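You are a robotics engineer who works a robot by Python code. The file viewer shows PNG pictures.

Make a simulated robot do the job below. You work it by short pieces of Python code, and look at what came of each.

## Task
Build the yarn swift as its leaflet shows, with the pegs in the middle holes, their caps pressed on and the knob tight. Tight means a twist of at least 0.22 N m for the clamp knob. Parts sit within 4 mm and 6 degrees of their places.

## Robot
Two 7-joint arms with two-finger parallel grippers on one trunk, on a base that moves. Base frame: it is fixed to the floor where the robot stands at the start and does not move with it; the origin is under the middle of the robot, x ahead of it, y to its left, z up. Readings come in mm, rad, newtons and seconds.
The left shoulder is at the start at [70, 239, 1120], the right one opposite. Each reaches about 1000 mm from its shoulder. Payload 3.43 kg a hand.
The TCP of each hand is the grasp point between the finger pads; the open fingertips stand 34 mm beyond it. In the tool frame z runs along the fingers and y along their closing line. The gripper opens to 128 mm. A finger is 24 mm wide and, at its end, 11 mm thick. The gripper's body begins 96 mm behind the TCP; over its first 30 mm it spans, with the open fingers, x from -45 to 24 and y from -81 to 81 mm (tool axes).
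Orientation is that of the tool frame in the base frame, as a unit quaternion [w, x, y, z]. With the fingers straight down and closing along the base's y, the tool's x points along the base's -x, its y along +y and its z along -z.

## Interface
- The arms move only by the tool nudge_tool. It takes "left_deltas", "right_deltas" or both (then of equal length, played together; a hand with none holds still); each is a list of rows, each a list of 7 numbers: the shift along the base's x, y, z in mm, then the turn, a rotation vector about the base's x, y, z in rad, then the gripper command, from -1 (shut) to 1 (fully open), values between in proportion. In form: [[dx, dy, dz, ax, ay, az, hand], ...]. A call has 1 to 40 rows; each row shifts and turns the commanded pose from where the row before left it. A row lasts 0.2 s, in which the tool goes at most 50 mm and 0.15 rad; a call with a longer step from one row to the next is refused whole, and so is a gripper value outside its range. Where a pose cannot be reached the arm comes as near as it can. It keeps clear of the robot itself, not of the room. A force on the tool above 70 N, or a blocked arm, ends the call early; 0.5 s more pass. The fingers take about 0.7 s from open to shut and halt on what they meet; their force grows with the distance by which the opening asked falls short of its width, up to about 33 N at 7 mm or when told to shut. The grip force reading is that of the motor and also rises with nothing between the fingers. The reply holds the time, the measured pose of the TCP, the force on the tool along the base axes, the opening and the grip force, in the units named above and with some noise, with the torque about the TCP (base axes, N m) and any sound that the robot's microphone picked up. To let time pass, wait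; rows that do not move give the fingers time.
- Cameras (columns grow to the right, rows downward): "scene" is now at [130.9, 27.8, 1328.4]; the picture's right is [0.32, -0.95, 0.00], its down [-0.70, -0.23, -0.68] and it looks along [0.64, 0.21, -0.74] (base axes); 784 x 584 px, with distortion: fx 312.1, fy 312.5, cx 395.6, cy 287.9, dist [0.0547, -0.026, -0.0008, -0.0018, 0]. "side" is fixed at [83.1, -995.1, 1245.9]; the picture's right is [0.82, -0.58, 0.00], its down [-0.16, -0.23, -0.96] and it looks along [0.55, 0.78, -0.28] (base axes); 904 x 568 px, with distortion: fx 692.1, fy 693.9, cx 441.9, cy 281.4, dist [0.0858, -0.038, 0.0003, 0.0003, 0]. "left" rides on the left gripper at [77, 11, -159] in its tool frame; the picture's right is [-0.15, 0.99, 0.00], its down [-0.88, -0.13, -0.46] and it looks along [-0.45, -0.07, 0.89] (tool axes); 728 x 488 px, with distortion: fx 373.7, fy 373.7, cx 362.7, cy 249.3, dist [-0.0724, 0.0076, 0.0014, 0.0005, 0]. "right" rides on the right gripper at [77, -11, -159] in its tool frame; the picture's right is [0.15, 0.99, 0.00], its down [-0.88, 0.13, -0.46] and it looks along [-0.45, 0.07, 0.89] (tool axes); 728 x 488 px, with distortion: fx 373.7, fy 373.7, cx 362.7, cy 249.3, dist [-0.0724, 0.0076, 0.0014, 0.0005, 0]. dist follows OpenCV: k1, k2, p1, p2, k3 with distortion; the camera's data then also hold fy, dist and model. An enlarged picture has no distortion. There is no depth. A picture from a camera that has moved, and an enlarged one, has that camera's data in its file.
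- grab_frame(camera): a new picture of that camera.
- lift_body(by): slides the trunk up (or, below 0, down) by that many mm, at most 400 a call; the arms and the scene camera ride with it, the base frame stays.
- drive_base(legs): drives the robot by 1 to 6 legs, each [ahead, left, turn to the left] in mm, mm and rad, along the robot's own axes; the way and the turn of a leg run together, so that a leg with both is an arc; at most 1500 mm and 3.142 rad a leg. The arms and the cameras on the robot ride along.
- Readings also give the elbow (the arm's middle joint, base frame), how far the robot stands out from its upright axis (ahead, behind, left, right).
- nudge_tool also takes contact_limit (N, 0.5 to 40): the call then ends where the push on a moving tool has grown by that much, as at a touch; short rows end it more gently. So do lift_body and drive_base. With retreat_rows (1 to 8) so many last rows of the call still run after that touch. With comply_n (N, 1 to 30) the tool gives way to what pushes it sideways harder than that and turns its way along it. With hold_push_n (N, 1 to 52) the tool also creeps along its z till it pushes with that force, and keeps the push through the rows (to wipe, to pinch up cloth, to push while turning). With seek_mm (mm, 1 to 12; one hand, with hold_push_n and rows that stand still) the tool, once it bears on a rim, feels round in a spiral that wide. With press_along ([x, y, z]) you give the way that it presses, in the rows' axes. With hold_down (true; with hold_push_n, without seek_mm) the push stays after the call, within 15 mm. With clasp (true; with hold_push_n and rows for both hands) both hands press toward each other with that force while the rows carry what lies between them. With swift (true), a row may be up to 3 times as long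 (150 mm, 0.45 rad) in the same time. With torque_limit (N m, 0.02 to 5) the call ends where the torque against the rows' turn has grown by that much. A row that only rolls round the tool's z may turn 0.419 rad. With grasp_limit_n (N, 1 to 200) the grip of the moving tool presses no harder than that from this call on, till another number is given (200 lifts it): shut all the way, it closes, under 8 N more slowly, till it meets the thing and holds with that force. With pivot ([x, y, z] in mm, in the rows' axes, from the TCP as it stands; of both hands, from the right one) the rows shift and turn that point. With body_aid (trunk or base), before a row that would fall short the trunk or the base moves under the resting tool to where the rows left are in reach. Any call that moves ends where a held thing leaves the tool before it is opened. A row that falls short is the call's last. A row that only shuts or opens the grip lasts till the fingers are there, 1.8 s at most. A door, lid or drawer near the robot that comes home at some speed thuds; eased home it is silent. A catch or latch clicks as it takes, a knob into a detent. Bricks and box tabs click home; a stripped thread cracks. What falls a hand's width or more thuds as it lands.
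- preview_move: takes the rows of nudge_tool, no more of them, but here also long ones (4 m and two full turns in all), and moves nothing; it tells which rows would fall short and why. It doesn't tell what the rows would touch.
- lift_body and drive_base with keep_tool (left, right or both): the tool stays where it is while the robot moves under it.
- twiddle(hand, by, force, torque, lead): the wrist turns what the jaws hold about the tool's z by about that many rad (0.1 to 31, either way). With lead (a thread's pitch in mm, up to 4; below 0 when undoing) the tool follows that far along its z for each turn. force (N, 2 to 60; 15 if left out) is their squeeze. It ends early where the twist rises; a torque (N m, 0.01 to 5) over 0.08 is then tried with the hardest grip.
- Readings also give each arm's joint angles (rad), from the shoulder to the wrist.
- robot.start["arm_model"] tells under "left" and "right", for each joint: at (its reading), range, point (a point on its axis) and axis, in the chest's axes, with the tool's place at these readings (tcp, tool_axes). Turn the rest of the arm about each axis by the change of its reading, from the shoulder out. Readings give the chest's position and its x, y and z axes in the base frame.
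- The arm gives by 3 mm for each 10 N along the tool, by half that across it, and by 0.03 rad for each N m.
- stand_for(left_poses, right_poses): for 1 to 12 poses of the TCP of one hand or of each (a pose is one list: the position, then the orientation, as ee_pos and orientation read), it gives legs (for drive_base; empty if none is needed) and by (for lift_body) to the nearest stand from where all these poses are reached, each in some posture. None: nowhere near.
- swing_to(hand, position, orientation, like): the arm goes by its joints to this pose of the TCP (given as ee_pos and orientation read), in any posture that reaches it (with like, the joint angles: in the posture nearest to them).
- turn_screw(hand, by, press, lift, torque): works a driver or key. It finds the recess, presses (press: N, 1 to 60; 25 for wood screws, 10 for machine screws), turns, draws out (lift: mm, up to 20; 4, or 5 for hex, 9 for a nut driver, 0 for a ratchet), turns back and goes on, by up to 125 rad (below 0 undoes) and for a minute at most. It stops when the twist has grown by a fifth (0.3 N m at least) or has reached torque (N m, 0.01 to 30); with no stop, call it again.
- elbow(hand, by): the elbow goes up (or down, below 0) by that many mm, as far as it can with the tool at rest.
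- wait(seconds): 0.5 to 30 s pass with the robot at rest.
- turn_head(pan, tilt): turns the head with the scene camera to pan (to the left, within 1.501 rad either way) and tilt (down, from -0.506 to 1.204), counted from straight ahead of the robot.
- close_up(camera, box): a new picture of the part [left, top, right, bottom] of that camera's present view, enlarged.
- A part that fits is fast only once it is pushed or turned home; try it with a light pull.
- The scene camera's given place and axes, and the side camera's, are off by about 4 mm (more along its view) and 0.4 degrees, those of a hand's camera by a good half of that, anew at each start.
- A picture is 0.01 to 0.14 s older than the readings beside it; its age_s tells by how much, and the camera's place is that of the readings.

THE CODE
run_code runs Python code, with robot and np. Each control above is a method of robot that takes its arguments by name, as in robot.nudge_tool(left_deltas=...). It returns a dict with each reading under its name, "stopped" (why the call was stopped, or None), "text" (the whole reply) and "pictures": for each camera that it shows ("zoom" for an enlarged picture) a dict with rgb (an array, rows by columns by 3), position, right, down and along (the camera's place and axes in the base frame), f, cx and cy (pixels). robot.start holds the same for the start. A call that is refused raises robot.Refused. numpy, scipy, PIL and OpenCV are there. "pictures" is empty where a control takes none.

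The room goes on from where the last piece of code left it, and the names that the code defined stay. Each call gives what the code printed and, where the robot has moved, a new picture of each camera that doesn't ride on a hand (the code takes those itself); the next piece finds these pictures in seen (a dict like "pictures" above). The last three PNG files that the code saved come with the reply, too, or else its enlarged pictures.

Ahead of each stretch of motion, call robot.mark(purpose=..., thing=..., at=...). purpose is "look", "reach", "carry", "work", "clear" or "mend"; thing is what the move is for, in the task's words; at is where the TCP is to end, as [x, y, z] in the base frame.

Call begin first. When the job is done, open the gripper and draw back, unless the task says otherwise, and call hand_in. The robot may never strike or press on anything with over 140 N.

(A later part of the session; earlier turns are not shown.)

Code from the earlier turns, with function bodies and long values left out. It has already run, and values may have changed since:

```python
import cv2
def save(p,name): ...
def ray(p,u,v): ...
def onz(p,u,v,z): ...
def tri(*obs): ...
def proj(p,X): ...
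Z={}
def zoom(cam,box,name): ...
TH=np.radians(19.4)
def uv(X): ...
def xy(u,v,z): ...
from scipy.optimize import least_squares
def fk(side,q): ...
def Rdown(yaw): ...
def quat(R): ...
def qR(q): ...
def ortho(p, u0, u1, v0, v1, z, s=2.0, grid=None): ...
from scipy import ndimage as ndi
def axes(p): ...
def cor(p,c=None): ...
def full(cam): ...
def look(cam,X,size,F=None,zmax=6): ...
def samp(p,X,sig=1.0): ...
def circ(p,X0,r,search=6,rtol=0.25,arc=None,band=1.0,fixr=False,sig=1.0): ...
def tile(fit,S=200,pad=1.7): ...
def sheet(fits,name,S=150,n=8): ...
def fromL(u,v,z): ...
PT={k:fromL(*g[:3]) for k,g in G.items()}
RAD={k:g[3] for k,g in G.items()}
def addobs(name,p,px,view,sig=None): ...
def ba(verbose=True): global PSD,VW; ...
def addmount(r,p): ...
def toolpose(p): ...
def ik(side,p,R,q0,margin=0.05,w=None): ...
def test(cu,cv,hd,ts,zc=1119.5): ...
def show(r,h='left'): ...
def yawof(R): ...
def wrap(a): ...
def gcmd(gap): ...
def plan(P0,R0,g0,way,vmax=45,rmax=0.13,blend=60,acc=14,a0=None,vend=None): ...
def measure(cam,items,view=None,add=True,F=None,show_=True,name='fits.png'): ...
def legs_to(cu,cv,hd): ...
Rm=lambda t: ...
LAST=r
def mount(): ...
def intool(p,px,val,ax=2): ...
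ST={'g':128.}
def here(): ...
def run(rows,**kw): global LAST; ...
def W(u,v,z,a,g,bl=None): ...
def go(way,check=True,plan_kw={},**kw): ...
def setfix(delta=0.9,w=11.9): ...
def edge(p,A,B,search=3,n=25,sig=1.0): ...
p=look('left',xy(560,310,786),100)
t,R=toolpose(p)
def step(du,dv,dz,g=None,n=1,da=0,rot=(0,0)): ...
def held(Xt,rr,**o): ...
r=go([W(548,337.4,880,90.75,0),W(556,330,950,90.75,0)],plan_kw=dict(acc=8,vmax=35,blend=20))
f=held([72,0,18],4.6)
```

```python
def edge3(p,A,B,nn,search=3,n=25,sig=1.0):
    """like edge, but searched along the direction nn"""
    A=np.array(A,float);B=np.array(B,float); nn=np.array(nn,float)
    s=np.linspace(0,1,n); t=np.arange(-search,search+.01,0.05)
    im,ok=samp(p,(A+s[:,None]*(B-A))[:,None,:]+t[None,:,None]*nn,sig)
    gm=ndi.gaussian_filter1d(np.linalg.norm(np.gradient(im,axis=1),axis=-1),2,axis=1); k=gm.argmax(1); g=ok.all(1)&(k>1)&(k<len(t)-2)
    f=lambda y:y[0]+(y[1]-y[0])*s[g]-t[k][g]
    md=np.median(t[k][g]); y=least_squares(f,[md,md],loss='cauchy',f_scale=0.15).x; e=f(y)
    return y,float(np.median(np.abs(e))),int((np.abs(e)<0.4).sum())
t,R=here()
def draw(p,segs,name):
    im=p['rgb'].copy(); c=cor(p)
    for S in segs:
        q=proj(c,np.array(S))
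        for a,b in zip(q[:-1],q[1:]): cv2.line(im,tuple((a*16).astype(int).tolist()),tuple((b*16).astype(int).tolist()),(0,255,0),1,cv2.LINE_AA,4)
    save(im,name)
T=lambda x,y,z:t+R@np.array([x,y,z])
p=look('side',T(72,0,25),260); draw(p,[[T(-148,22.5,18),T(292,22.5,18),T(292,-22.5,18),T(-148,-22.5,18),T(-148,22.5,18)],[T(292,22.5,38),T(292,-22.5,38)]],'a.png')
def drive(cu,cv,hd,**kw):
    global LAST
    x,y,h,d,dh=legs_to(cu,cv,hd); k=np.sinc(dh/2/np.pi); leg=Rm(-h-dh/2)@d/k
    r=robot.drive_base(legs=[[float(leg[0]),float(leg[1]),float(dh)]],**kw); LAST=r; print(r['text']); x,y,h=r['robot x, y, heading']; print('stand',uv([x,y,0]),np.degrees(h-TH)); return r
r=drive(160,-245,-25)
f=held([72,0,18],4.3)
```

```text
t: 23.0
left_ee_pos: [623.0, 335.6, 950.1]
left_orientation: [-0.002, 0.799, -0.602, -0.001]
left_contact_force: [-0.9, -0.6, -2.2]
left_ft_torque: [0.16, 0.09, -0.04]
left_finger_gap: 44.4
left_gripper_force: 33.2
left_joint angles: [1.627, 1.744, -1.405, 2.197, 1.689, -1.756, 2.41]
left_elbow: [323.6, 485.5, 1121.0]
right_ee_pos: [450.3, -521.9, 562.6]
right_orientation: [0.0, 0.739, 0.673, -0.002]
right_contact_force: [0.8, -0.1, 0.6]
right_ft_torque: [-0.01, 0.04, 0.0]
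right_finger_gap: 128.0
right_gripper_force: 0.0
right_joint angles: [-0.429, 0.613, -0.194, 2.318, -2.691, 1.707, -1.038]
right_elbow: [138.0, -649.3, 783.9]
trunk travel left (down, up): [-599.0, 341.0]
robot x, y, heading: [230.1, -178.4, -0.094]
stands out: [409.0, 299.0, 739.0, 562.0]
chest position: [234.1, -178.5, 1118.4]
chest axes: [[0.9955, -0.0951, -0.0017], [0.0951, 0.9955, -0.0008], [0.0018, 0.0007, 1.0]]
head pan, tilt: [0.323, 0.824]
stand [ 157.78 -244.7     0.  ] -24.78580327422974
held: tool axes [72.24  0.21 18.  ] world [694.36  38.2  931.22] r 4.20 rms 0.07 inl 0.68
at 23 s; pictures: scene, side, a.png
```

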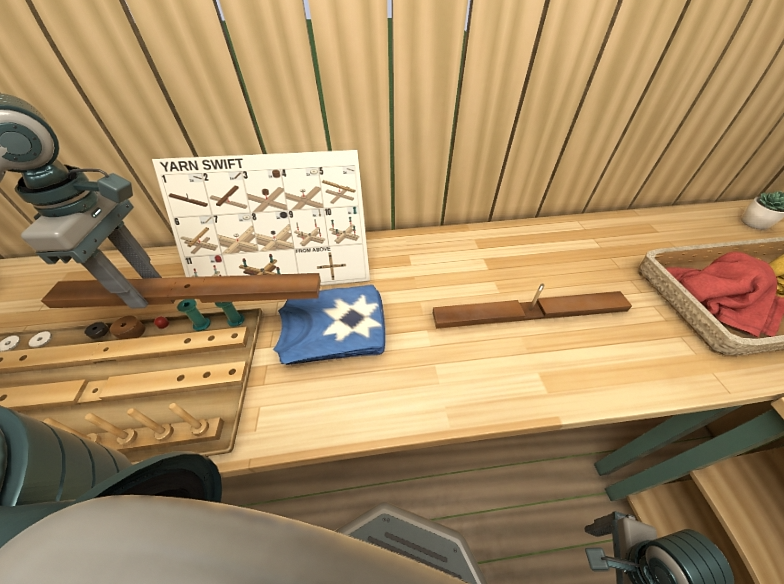

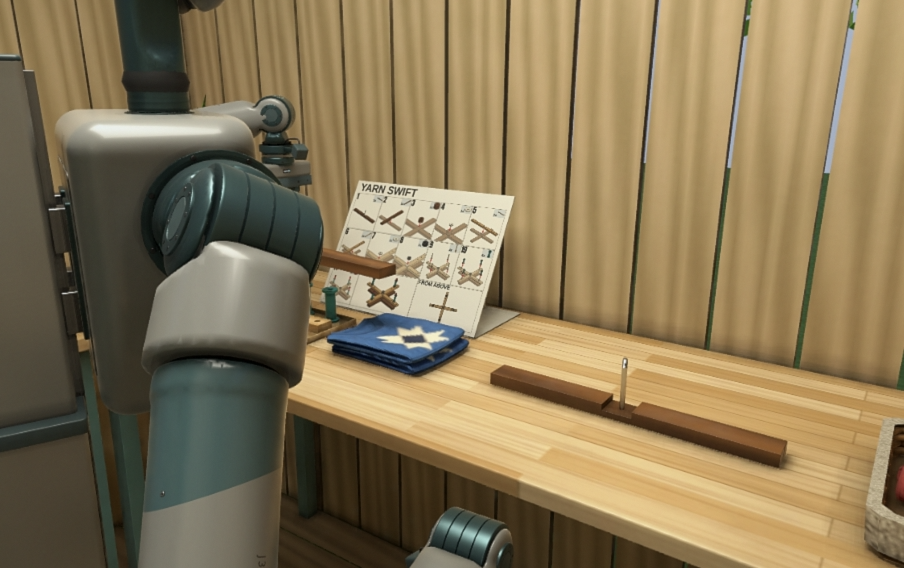

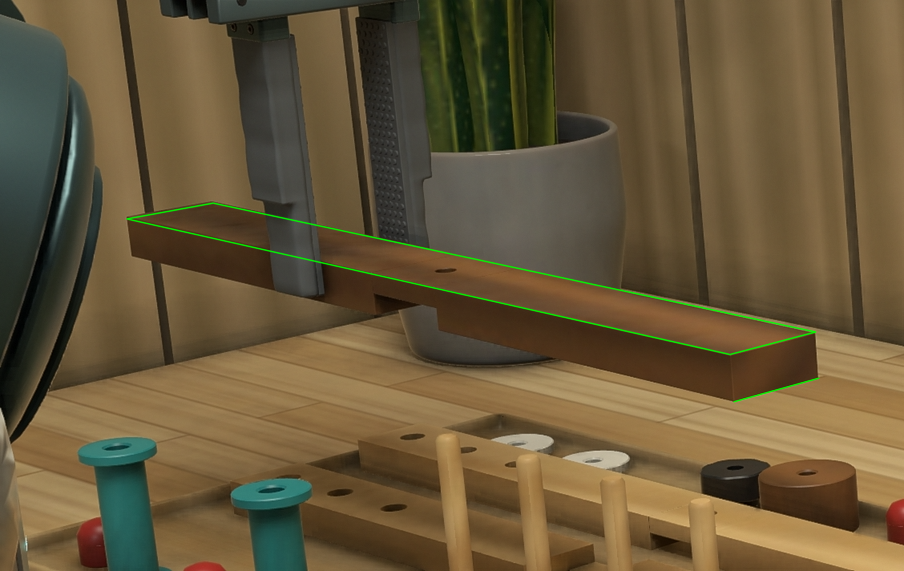

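```python
ba(False); print(uv(PT['tip']))
p=look('scene',PT['tip']-[0,0,35],110); Z['spscene2']=p
draw(p,[[PT['tip'],PT['tip']-[0,0,81]],[PT['n1'],PT['n2'],PT['n4']]],'a.png')
tu,tv,tz=uv(PT['tip'])
r=go([W(700,-250,950,60,0),W(tu+72.2,tv+60,940,0,0),W(tu+72.2,tv,903,-0.1,0)],plan_kw=dict(acc=10,blend=120))
if r:
    f=held([72,0,18],4.3); save(f['p'],'h.png')
    save(look('side',PT['tip'],120),'b.png')
```

```text
rms 0.24953294345702612 worst [('side0', 'n1', [0.4, 0.9]), ('scene0', 'n2', [0.4, -0.9]), ('left0', 'L0', [-0.8, -0.3])]
[ 695.31 -628.86  854.13]
t 28.6 stop: None | uvz [ 767.67 -628.11  903.58] a -0.05 lean(u,v) deg [ 0.06 -0.4 ] gap 44.4 grip 33.3 F [-0.04 -0.73 -2.1 ] T [-0.   -0.19 -0.01] q [1.567, -0.079, -1.478, 0.908, 1.51, -1.632, 1.415]
held: tool axes [72.39  0.08 18.  ] world [ 695.04 -627.75  885.7 ] r 4.82 rms 0.03 inl 0.53
at 29 s; pictures: scene, side, a.png, h.png, b.png
```

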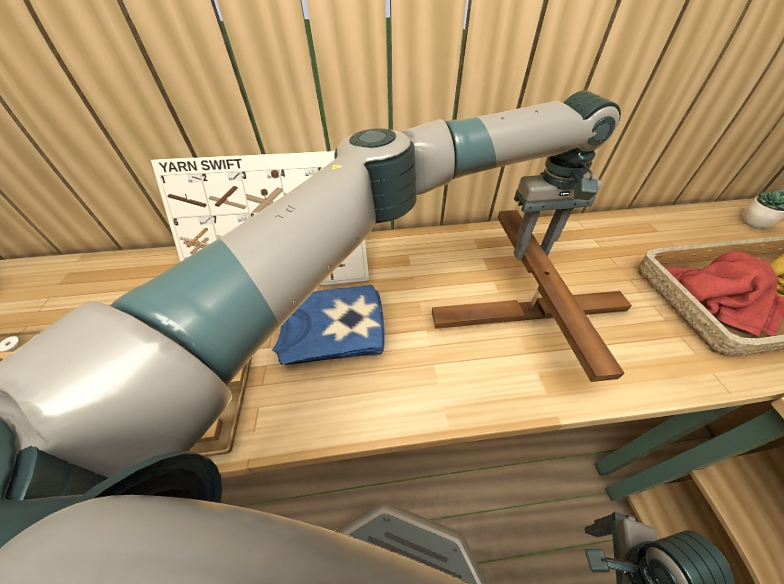

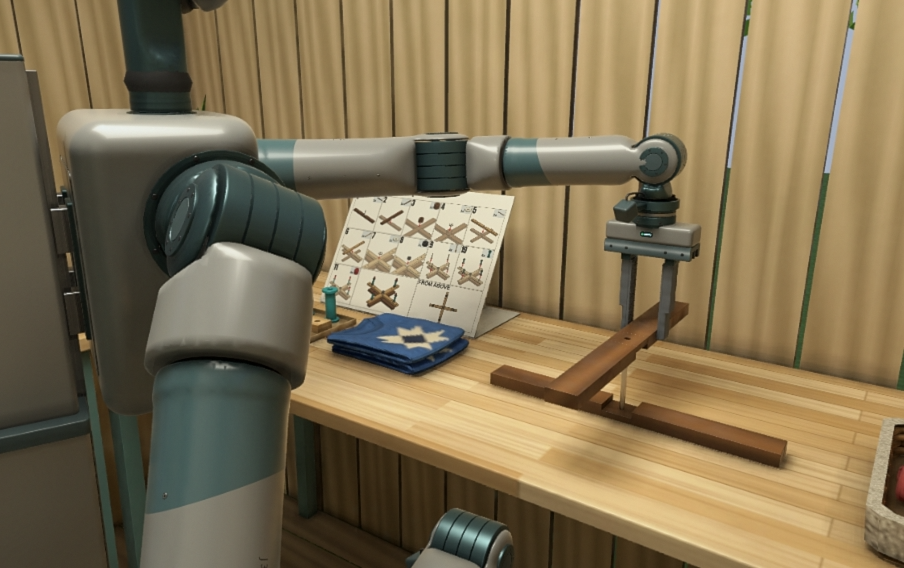

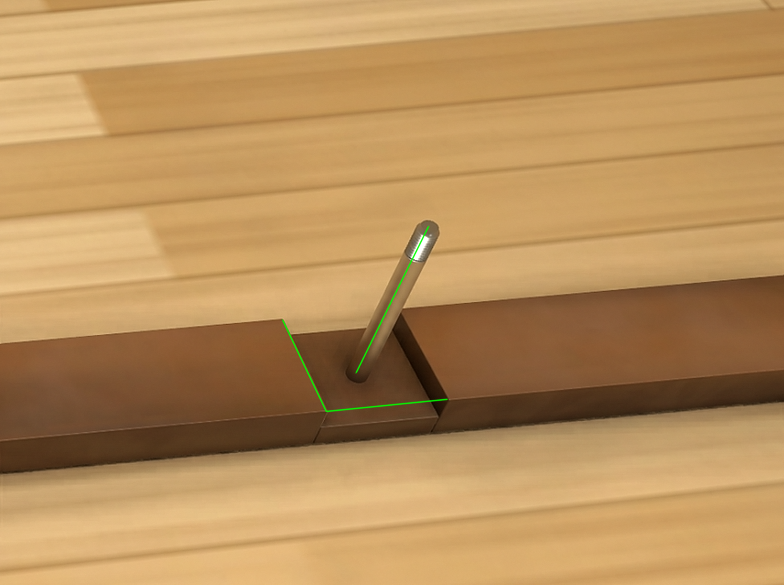

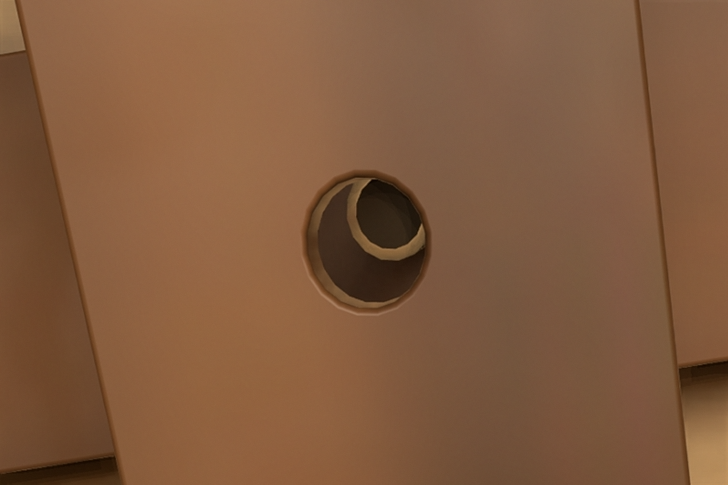

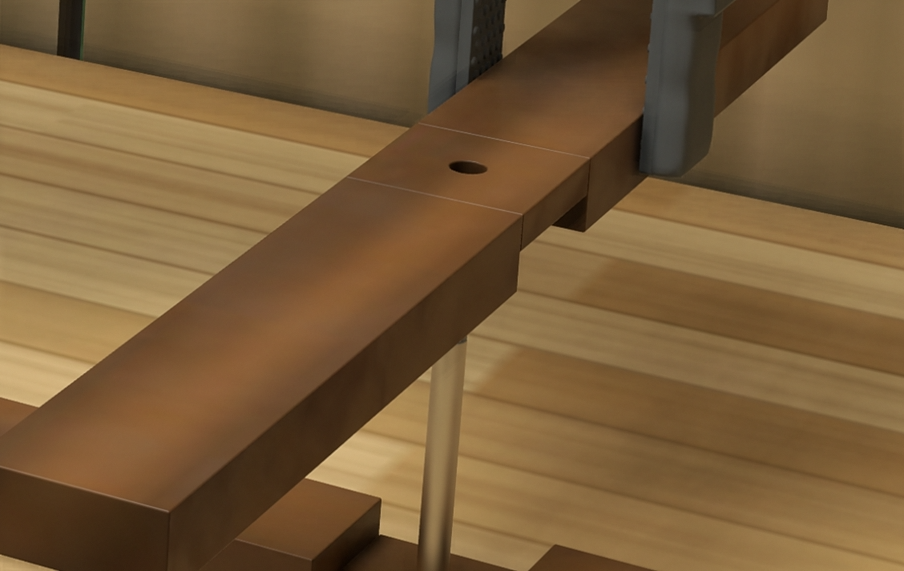

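```python
p=f['p']; c=cor(p); ZT=PT['tip'][2]
X=onz(c,389,212,ZT); print(uv(X))
g=circ(p,X,3.0,search=1,rtol=0.1,band=0.4,arc=[-70,120]); print(uv(g['C']),g['r'],g['rms'],g['inl'])
g2=circ(p,onz(c,389,212,ZT-1),4.0,search=1,rtol=0.05,band=0.4,arc=[-60,110]); print(uv(g2['C']),g2['r'],g2['rms'],g2['inl'])
print('hole',uv(onz(c,367.5,243,885.7)))
sheet([('top',g),('outer',g2)],'a.png',S=300)
F=full('left'); save(F,'h.png')
t,R=toolpose(F)
for nm,A,B,s in [('base front L',(673,-590,781.5),(673,-450,781.5),2.5),('base front R',(673,-800,781.5),(673,-670,781.5),2.5),('base back L',(718,-590,781.5),(718,-450,781.5),2.5),('base back R',(718,-800,781.5),(718,-670,781.5),2.5),
                 ('held L',(680,-605.3,885.7),(750,-605.3,885.7),2),('held R',(680,-650.3,885.7),(750,-650.3,885.7),2)]:
    a,b,e,k=edge(F,xy(*A),xy(*B),s,sig=0.6); print(nm,uv(a),uv(b),e,k)
```

```text
[ 693.39 -627.58  854.13]
[ 693.49 -627.59  854.13] 2.840758994194002 0.07107034851740533 0.921875
[ 693.65 -627.59  853.13] 3.65280137845684 0.062344510968934855 0.7368421052631579
hole [ 695.11 -627.69  885.7 ]
base front L [ 670.8 -590.   781.5] [ 671.2 -450.   781.5] 0.08503037928421664 10
base front R [ 670.59 -800.    781.5 ] [ 670.69 -670.    781.5 ] 0.008185066670216345 6
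base back L [ 715.7 -590.   781.5] [ 715.89 -450.    781.5 ] 0.054011232942503096 17
base back R [ 719.64 -800.    781.5 ] [ 715.19 -670.    781.5 ] 0.6143157491878379 3
held L [ 680.   -606.26  885.7 ] [ 750.   -605.35  885.7 ] 0.10555586070778933 22
held R [ 680.   -649.79  885.7 ] [ 750.   -650.59  885.7 ] 0.1061400484897288 21
at 29 s; pictures: a.png, h.png
```

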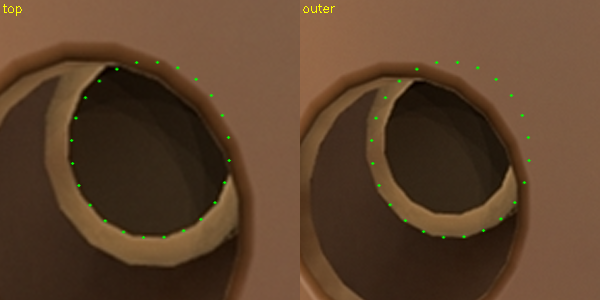

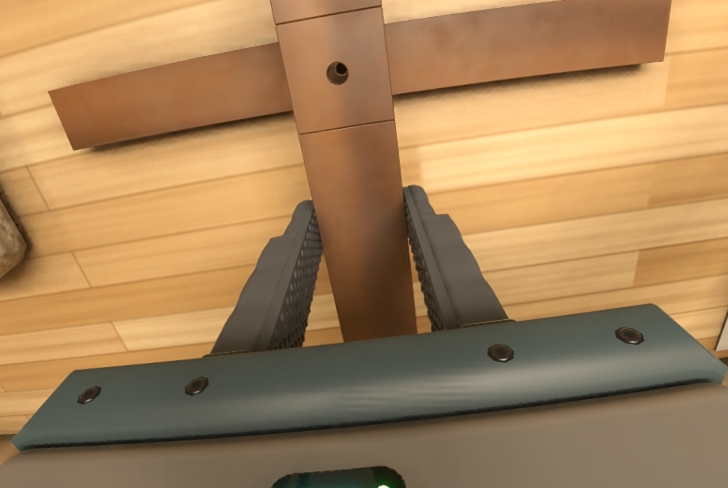

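```python
rows=step(-1.55,0,-10,n=2,rot=(0.35,0))+step(0,0,-18,n=5)+step(0,0,-55,n=11)+step(0,0,-24,n=6)
r=run(rows,contact_limit=5)
save(look('side',xy(695,-628,800),130),'b.png'); save(full('left'),'h.png')
```

```text
t 34.2 stop: stopped in row 24 (left hand): the force on the tool changed by as much as was asked; the commanded pose now lies on the row's line, as far along as the tool got | uvz [ 765.54 -628.95  800.21] a -0.14 lean(u,v) deg [-0.33  0.21] gap 44.4 grip 32.5 F [ 1.49  0.32 -2.6 ] T [-0.02 -0.11  0.01] q [1.428, -0.101, -1.532, 0.853, 1.433, -1.518, 1.386]
   >> stopped in row 24 (left hand): the force on the tool changed by as much as was asked; the commanded pose now lies on the row's line, as far along as the tool got
at 34 s; pictures: scene, side, b.png, h.png
```

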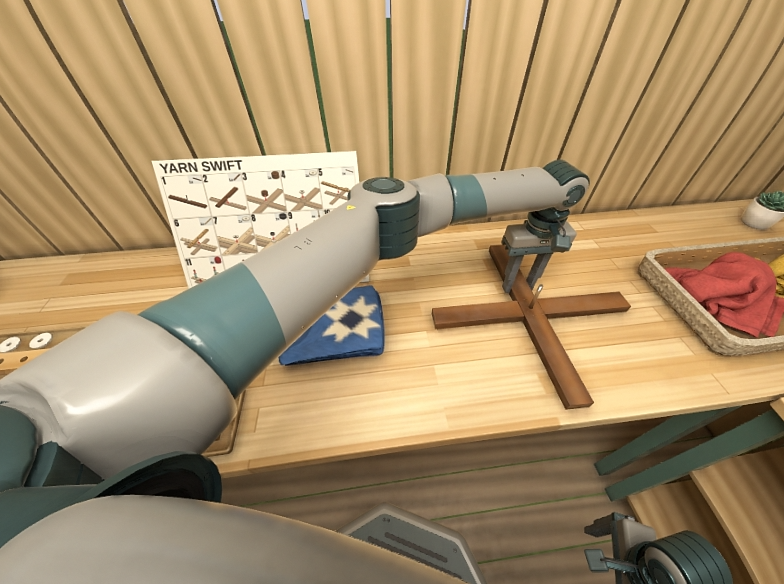

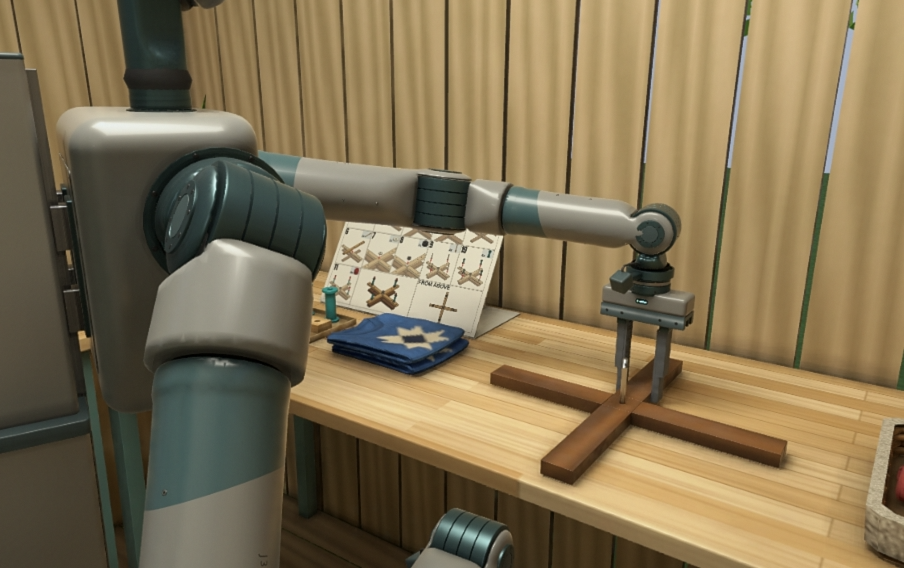

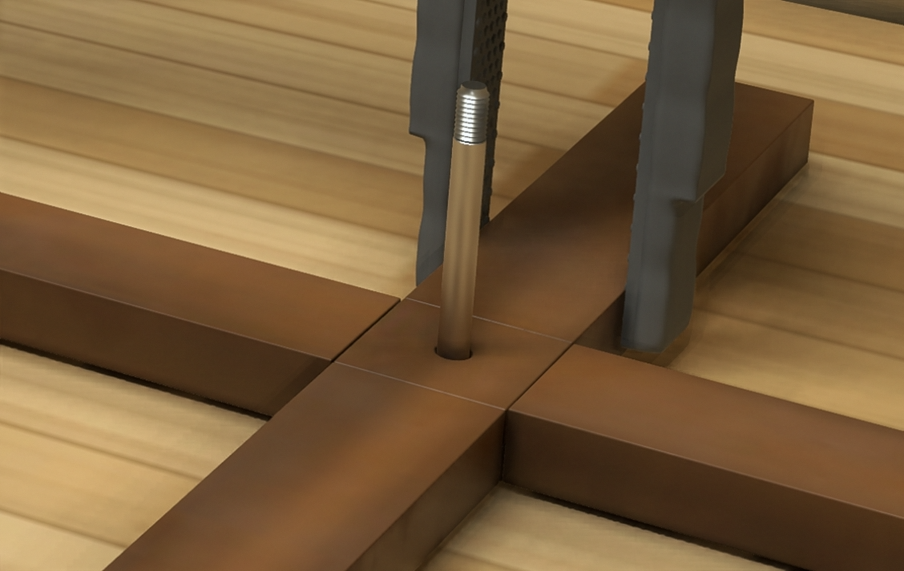

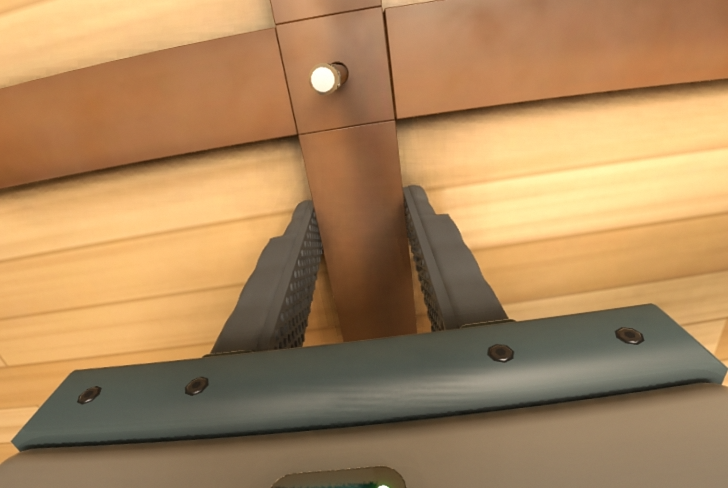

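```python
m=measure('left',{'tip':(xy(694,-628,ZT),3.0,dict(search=2.5,band=0.5))},view='left5',name='a.png')
def clear(thing,g,dz,du=0,dv=0,**kw):
    t,R=here(); robot.mark(purpose='clear',thing=thing,at=(t+xy(du,dv,dz)).tolist())
    a=yawof(R); rows=step(0,0,0,g=g)+plan(t,Rdown(TH+np.radians(a)),g,[(t+xy(du,dv,dz),a,g)],acc=14)
    return run(rows,**kw)
clear('second base bar',56,50)
robot.mark(purpose='reach',thing='spacer',at=xy(736.4,238.2,807).tolist())
r=go([W(766,-629,935,0,56,40),W(740,-200,940,0,56),W(736.4,238.2,925,0.7,55,60),W(736.4,238.2,850,0.7,55)],plan_kw=dict(blend=150))
m=measure('left',{k:(PT[k],RAD[k],dict(mininl=0.6)) for k in ['sp','kn','U0','sC']},view='left6',name='b.png'); save(full('left'),'h.png')
```

```text
left tip [ 694.72 -628.07  854.13] d [ 0.72 -0.07] r 2.97 rms 0.02 inl 1.00
t 35.7 stop: None | uvz [ 765.31 -628.51  850.55] a -0.08 lean(u,v) deg [0.12 0.2 ] gap 56.3 grip 0.0 F [-0.17 -0.79  0.1 ] T [ 0.01 -0.03 -0.03] q [1.485, -0.089, -1.492, 0.897, 1.447, -1.587, 1.412]
t 42.1 stop: None | uvz [736.99 238.5  849.28] a 0.57 lean(u,v) deg [-0.17 -0.07] gap 55.3 grip 0.1 F [-0.2  -0.88 -0.8 ] T [ 0.02 -0.02  0.02] q [1.398, 1.847, -1.548, 1.88, 1.573, -1.421, 0.476]
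left sp [735.14 235.78 794.8 ] d [-1.44 -2.04] r 23.46 rms 0.12 inl 0.71
left kn [740.23 299.08 785.2 ] d [-1.82 -2.2 ] r 4.27 rms 0.08 inl 1.00
left U0 [685.66 253.04 783.04] d [-1.37 -2.  ] r 4.56 rms 0.06 inl 0.82
left sC [739.53  99.01 835.13] d [-1.36 -0.49] r 16.80 rms 0.05 inl 0.85
at 42 s; pictures: scene, side, a.png, b.png, h.png
```

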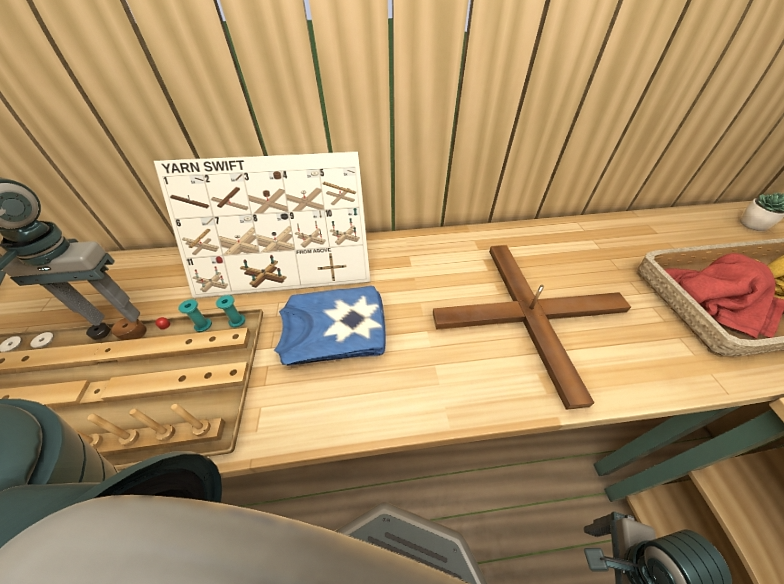

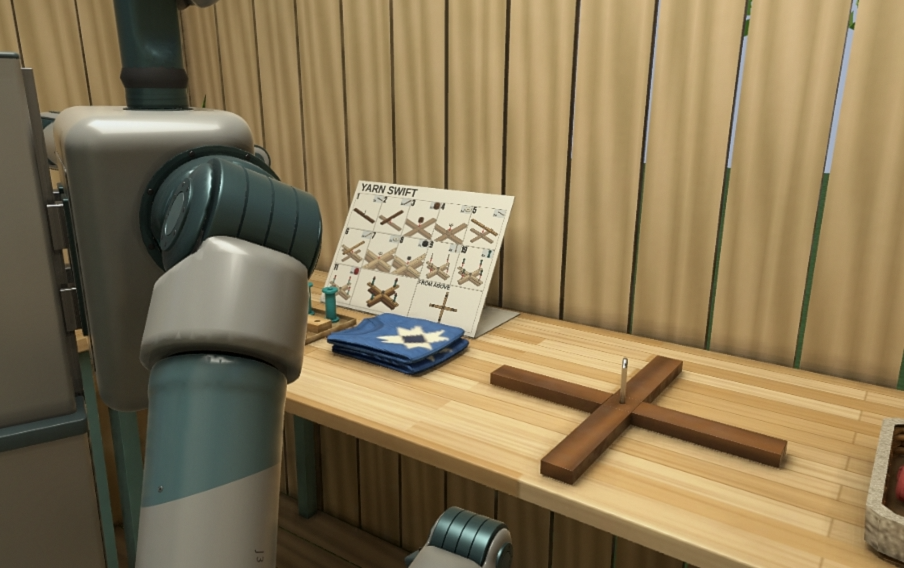

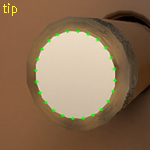

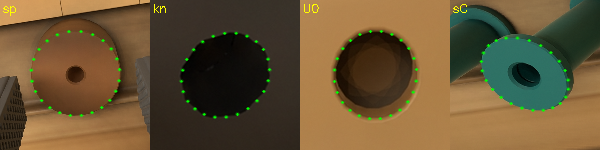

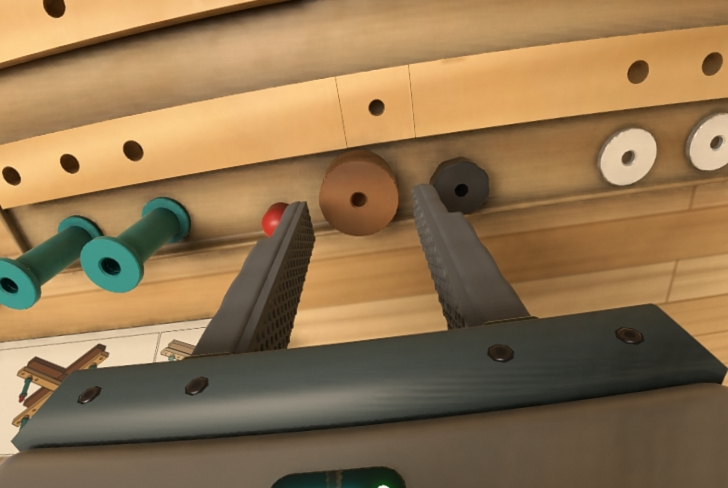

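```python
m2=measure('left',{k:(PT[k],RAD[k],dict(mininl=0.7,search=4)) for k in ['U3','U2','w2','w1','L0']},view='left6',show_=False)
ba(); print({n:uv(PT[n]) for n in ['sp','kn','w1','w2','U0','L0','tip']}, VW['left6'])
def rel(f):
    t,R=toolpose(f['p']); d=uv(f['C']-t); print('target from TCP (u,v,z)',d,'lean',np.degrees(uv(R[:,2])[:2])); return d
g=measure('left',{'sp':(PT['sp'],23.5),'sph':(PT['sp'],5.2,dict(rtol=0.05,band=0.4))},add=False,name='a.png')
d=rel(g['sp']); rel(g['sph'])
t,R=here()
r=go([(t+xy(d[0],d[1],-12),0.6,55,10),(t+xy(d[0],d[1],807.5-t[2]),0.6,55)],plan_kw=dict(acc=8))
r=run(step(0,0,0,g=0))
f=held([0,0,12.5],23.5); save(f['p'],'h.png')
```

```text
left U3 [683.2  402.56 783.08] d [-1.63 -2.77] r 6.39 rms 0.03 inl 1.00
left U2 [682.5  447.44 783.06] d [-1.64 -2.98] r 6.38 rms 0.04 inl 1.00
left w2 [737.01 413.56 769.78] d [-1.85 -2.86] r 18.81 rms 0.07 inl 0.93
left w1 [733.31 474.39 769.77] d [-1.89 -3.2 ] r 18.80 rms 0.09 inl 0.65
left [0.14 1.26 3.27] [0.28 0.09 0.02] +- [0.24 0.24 0.35] [0.06 0.06 0.05]
right [-1.18 -0.28  0.1 ] [-0.02  0.01  0.26] +- [1.2  1.44 1.75] [0.14 0.13 0.09]
scene [ 1.95  0.72 -5.63] [-0.   -0.09  0.23] +- [0.98 1.17 0.78] [0.09 0.06 0.06]
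side [ 1.21 -2.59  0.94] [ 0.21 -0.14 -0.08] +- [2.09 2.55 1.96] [0.12 0.09 0.09]
rms 0.28369219717087796 worst [('side0', 'n1', [0.4, 0.9]), ('left6', 'sp', [0.9, -0.2]), ('scene0', 'n2', [0.4, -0.9])]
{'sp': array([736.48, 237.46, 794.43]), 'kn': array([741.53, 300.94, 785.28]), 'w1': array([734.85, 477.18, 769.65]), 'w2': array([738.48, 416.01, 769.65]), 'U0': array([686.7 , 254.76, 783.  ]), 'L0': array([603.37, 239.59, 773.83]), 'tip': array([ 694.71, -628.21,  854.03])} [ 1.62  0.87 -0.32 -0.    0.    0.  ]
left sp [735.23 235.78 794.43] d [-1.25 -1.68] r 23.49 rms 0.11 inl 0.71
left sph [734.83 235.49 794.43] d [-1.64 -1.97] r 4.92 rms 0.11 inl 0.71
target from TCP (u,v,z) [ -1.36  -2.08 -54.63] lean [-0.19 -0.12]
target from TCP (u,v,z) [ -1.75  -2.37 -54.63] lean [-0.19 -0.12]
t 43.6 stop: None | uvz [736.68 236.9  808.9 ] a 0.60 lean(u,v) deg [-0.1  -0.08] gap 55.3 grip 0.1 F [0.3  0.85 0.5 ] T [-0.   -0.03 -0.02] q [1.391, 1.827, -1.655, 1.873, 1.539, -1.312, 0.489]
t 44.5 stop: None | uvz [735.75 236.25 808.61] a 0.48 lean(u,v) deg [ 0.25 -0.25] gap 46.8 grip 33.2 F [ 0.41 -0.04  0.1 ] T [-0.01  0.06  0.02] q [1.391, 1.833, -1.655, 1.878, 1.538, -1.306, 0.49]
   >> left_mean force: [0.09, -0.2, 0.25]
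held: tool axes [ 0.39 -0.09 12.5 ] world [735.1  235.8  795.93] r 23.32 rms 0.12 inl 0.58
at 45 s; pictures: scene, side, a.png, h.png
```

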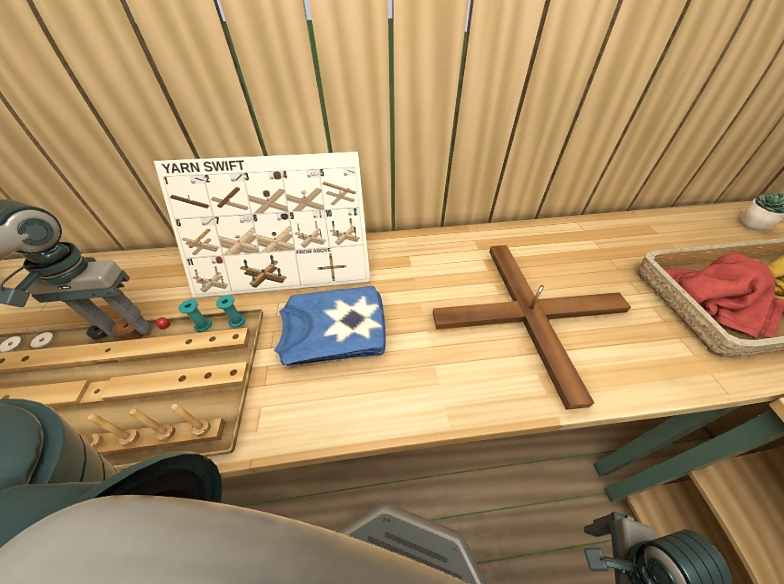

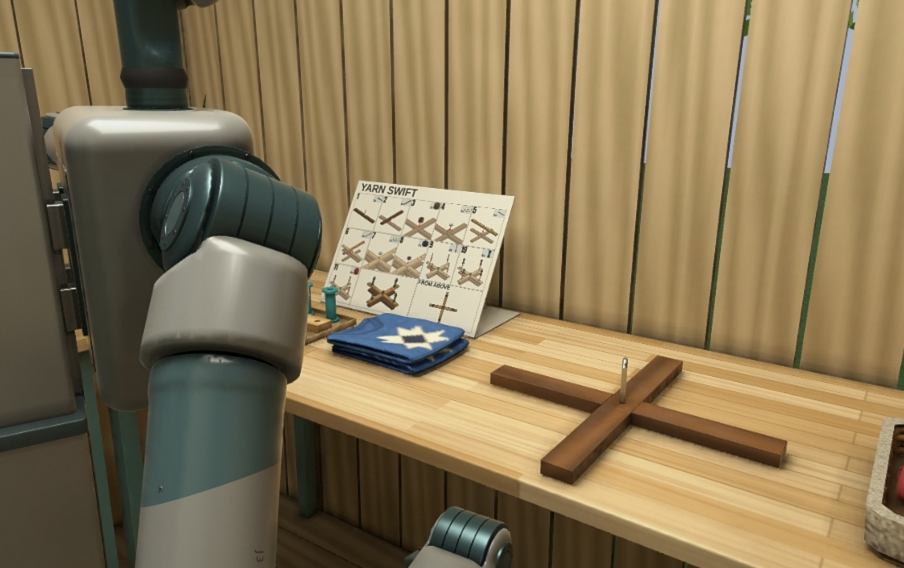

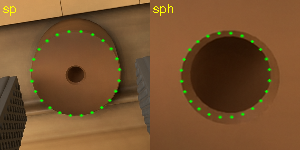

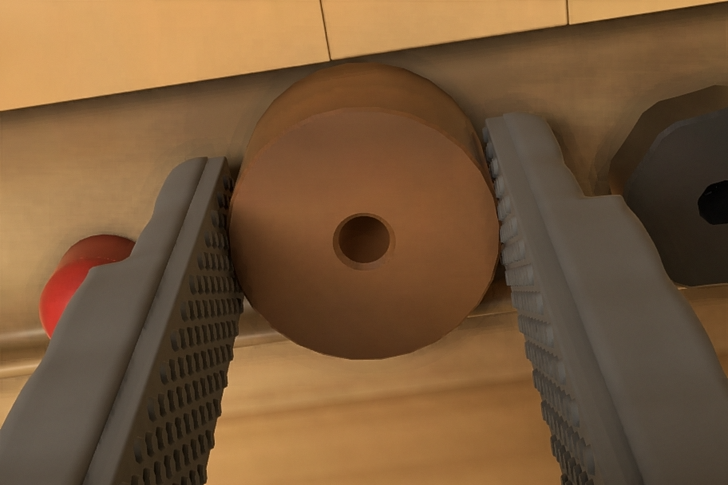

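```python
# spindle tip as the two fixed cameras see it now
def tipfix():
    fa=measure('side',{'tip':(PT['tip'],3.0,dict(search=2,rtol=0,band=1.2))},add=False,show_=False)['tip']
    fb=measure('scene',{'tip':(PT['tip'],3.0,dict(search=1.5,rtol=0,band=0.8))},add=False,show_=False)['tip']
    return fa,fb
Z['tipside']=look('side',PT['tip']-[0,0,20],60); Z['tipscene']=look('scene',PT['tip']-[0,0,20],60)
def crop(p,X,h=40,k=6):
    q=proj(cor(p),X)[0]; x0,y0=int(round(q[0]-h)),int(round(q[1]-h))
    im=cv2.resize(p['rgb'][max(y0,0):y0+2*h,max(x0,0):x0+2*h],None,fx=k,fy=k,interpolation=cv2.INTER_CUBIC)
    c=((q-[x0,y0]+0.5)*k-0.5); cv2.drawMarker(im,(int(round(c[0])),int(round(c[1]))),(0,255,0),cv2.MARKER_CROSS,10,1); return im
save(np.hstack([crop(Z['tipside'],PT['tip']),crop(Z['tipscene'],PT['tip'])]),'a.png')
tu,tv,tz=uv(PT['tip'])
robot.mark(purpose='carry',thing='spacer',at=xy(tu,tv,824).tolist())
r=go([W(736,236.3,935,0.5,0,70),W(735,-200,945,0,0),W(tu+0.4,tv,940,0,0,35),W(tu+0.4,tv,903,0,0)],plan_kw=dict(blend=150))
f=held([0,0,13],23.4); save(f['p'],'h.png')
t,R=here()
pa=look('side',PT['tip']+[0,0,15],70); pb=look('scene',PT['tip']+[0,0,15],70)
save(np.hstack([pa['rgb'][:,150:750],pb['rgb'][:571,100:700]]),'b.png')
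```

```text
t 50.8 stop: None | uvz [ 695.04 -629.58  903.17] a 0.21 lean(u,v) deg [-0.17  0.21] gap 46.8 grip 33.3 F [ 0.99  0.39 -0.3 ] T [0.01 0.02 0.03] q [1.543, -0.061, -1.457, 1.155, 1.501, -1.665, 1.648]
held: tool axes [-0.06 -0.02 13.  ] world [ 696.06 -629.45  890.45] r 23.32 rms 0.11 inl 0.74
at 51 s; pictures: scene, side, a.png, h.png, b.png
```

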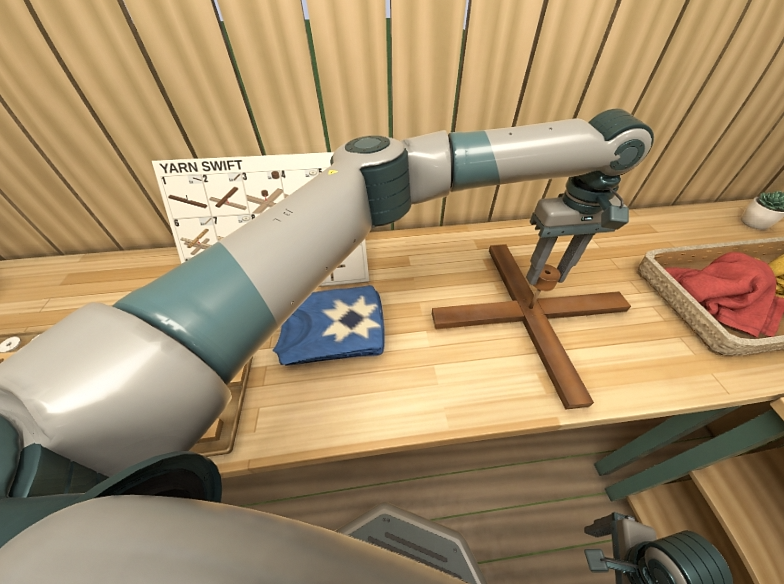

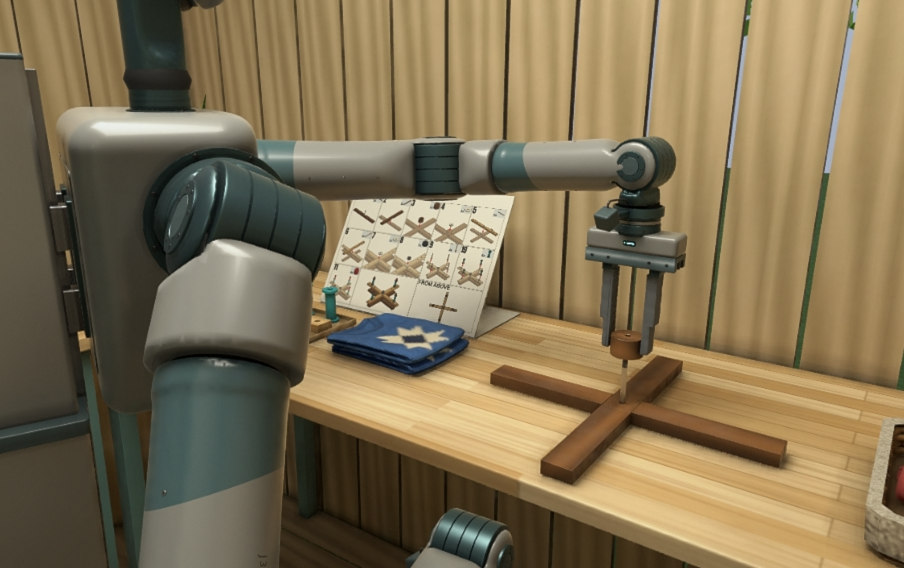

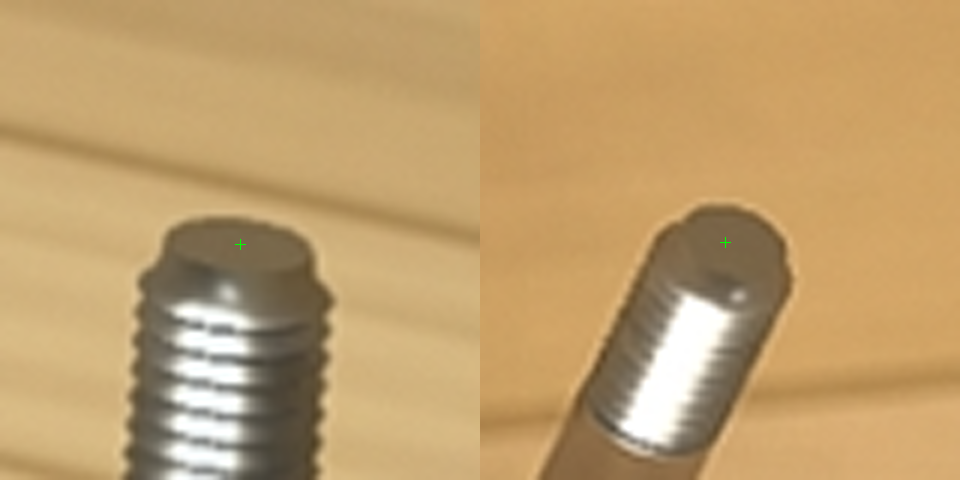

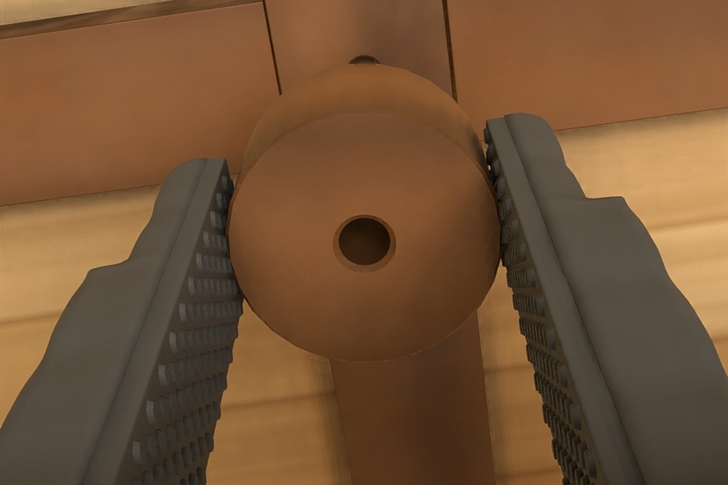

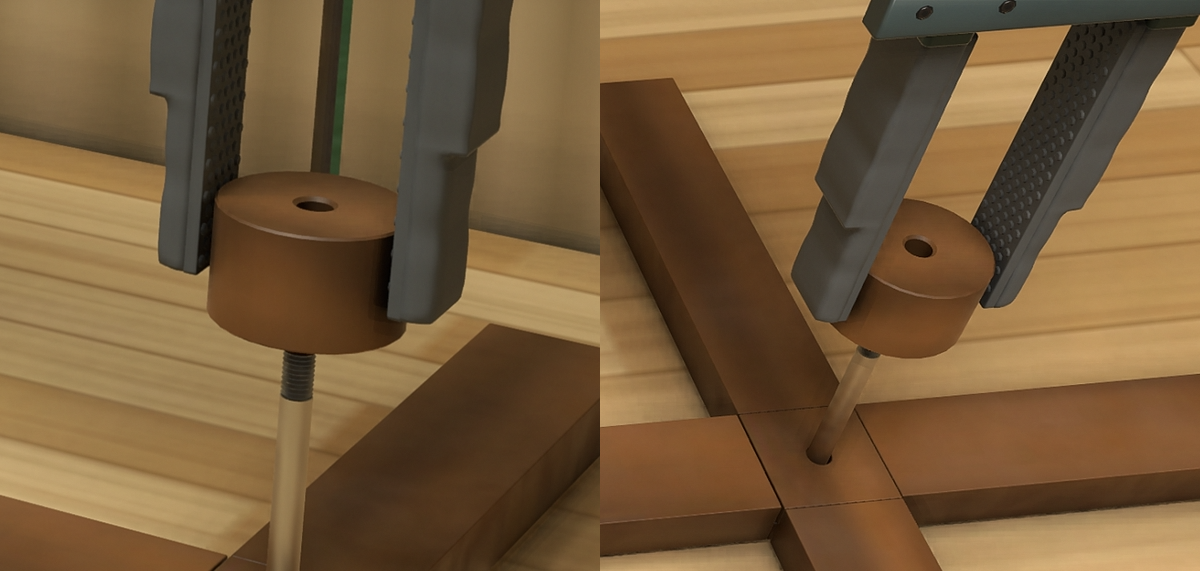

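```python
qa=proj(cor(Z['tipside']),PT['tip'])[0]+np.array([-2,0])/6; qb=proj(cor(Z['tipscene']),PT['tip'])[0]+np.array([6,0])/6
TIPF,e=tri((cor(Z['tipside']),*qa),(cor(Z['tipscene']),*qb)); print('tip',uv(TIPF),e)
def both(X,rr,**o):
    fs=[]
    for cam in ['side','scene']:
        p=look(cam,X,60); oo=dict(search=3,rtol=0.05,band=1.2 if cam=='side' else 0.8); oo.update(o); fs.append(circ(p,X,rr,**oo))
    Y,e=tri(*[(cor(f['p']),*f['px']) for f in fs]); print('both',uv(Y),e,[(round(f['r'],2),round(f['inl'],2)) for f in fs]); sheet(list(zip(['side','scene'],fs)),'a.png',S=200); return Y
Y0,e=tri((cor(pa),465,204.5),(cor(pb),418.5,246.5)); print(uv(Y0),e)
Y=both(Y0,4.9)
t,R=here(); B=Y0+28*R[:,2]; d=uv(TIPF-B); print('bottom centre',uv(B),'to tip',d)
if np.hypot(d[0],d[1])<3:
    r=run(step(d[0],d[1],-2,n=1)+step(0,0,-12,n=4)+step(0,0,-55,n=11)+step(0,0,-13,n=4),contact_limit=4)
    save(look('side',xy(695,-628,810),110),'b.png')
```

```text
tip [ 694.38 -628.3   854.24] [0.1, 0.1]
[ 695.37 -629.02  890.12] [0.11, 0.11]
both [ 695.03 -628.9   890.29] [0.13, 0.13] [(np.float64(5.39), np.float64(0.71)), (np.float64(4.41), np.float64(1.0))]
bottom centre [ 695.29 -628.92  862.12] to tip [-0.91  0.62 -7.88]
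t 55.5 stop: stopped in row 20 (left hand): the force on the tool changed by as much as was asked; the commanded pose now lies on the row's line, as far along as the tool got | uvz [ 693.54 -628.3   825.86] a 0.16 lean(u,v) deg [-0.14  0.17] gap 46.8 grip 32.9 F [ 1.1  -0.18  1.7 ] T [-0.07 -0.06 -0.04] q [1.443, -0.059, -1.525, 1.152, 1.435, -1.567, 1.646]
   >> stopped in row 20 (left hand): the force on the tool changed by as much as was asked; the commanded pose now lies on the row's line, as far along as the tool got
at 56 s; pictures: scene, side, a.png, b.png
```

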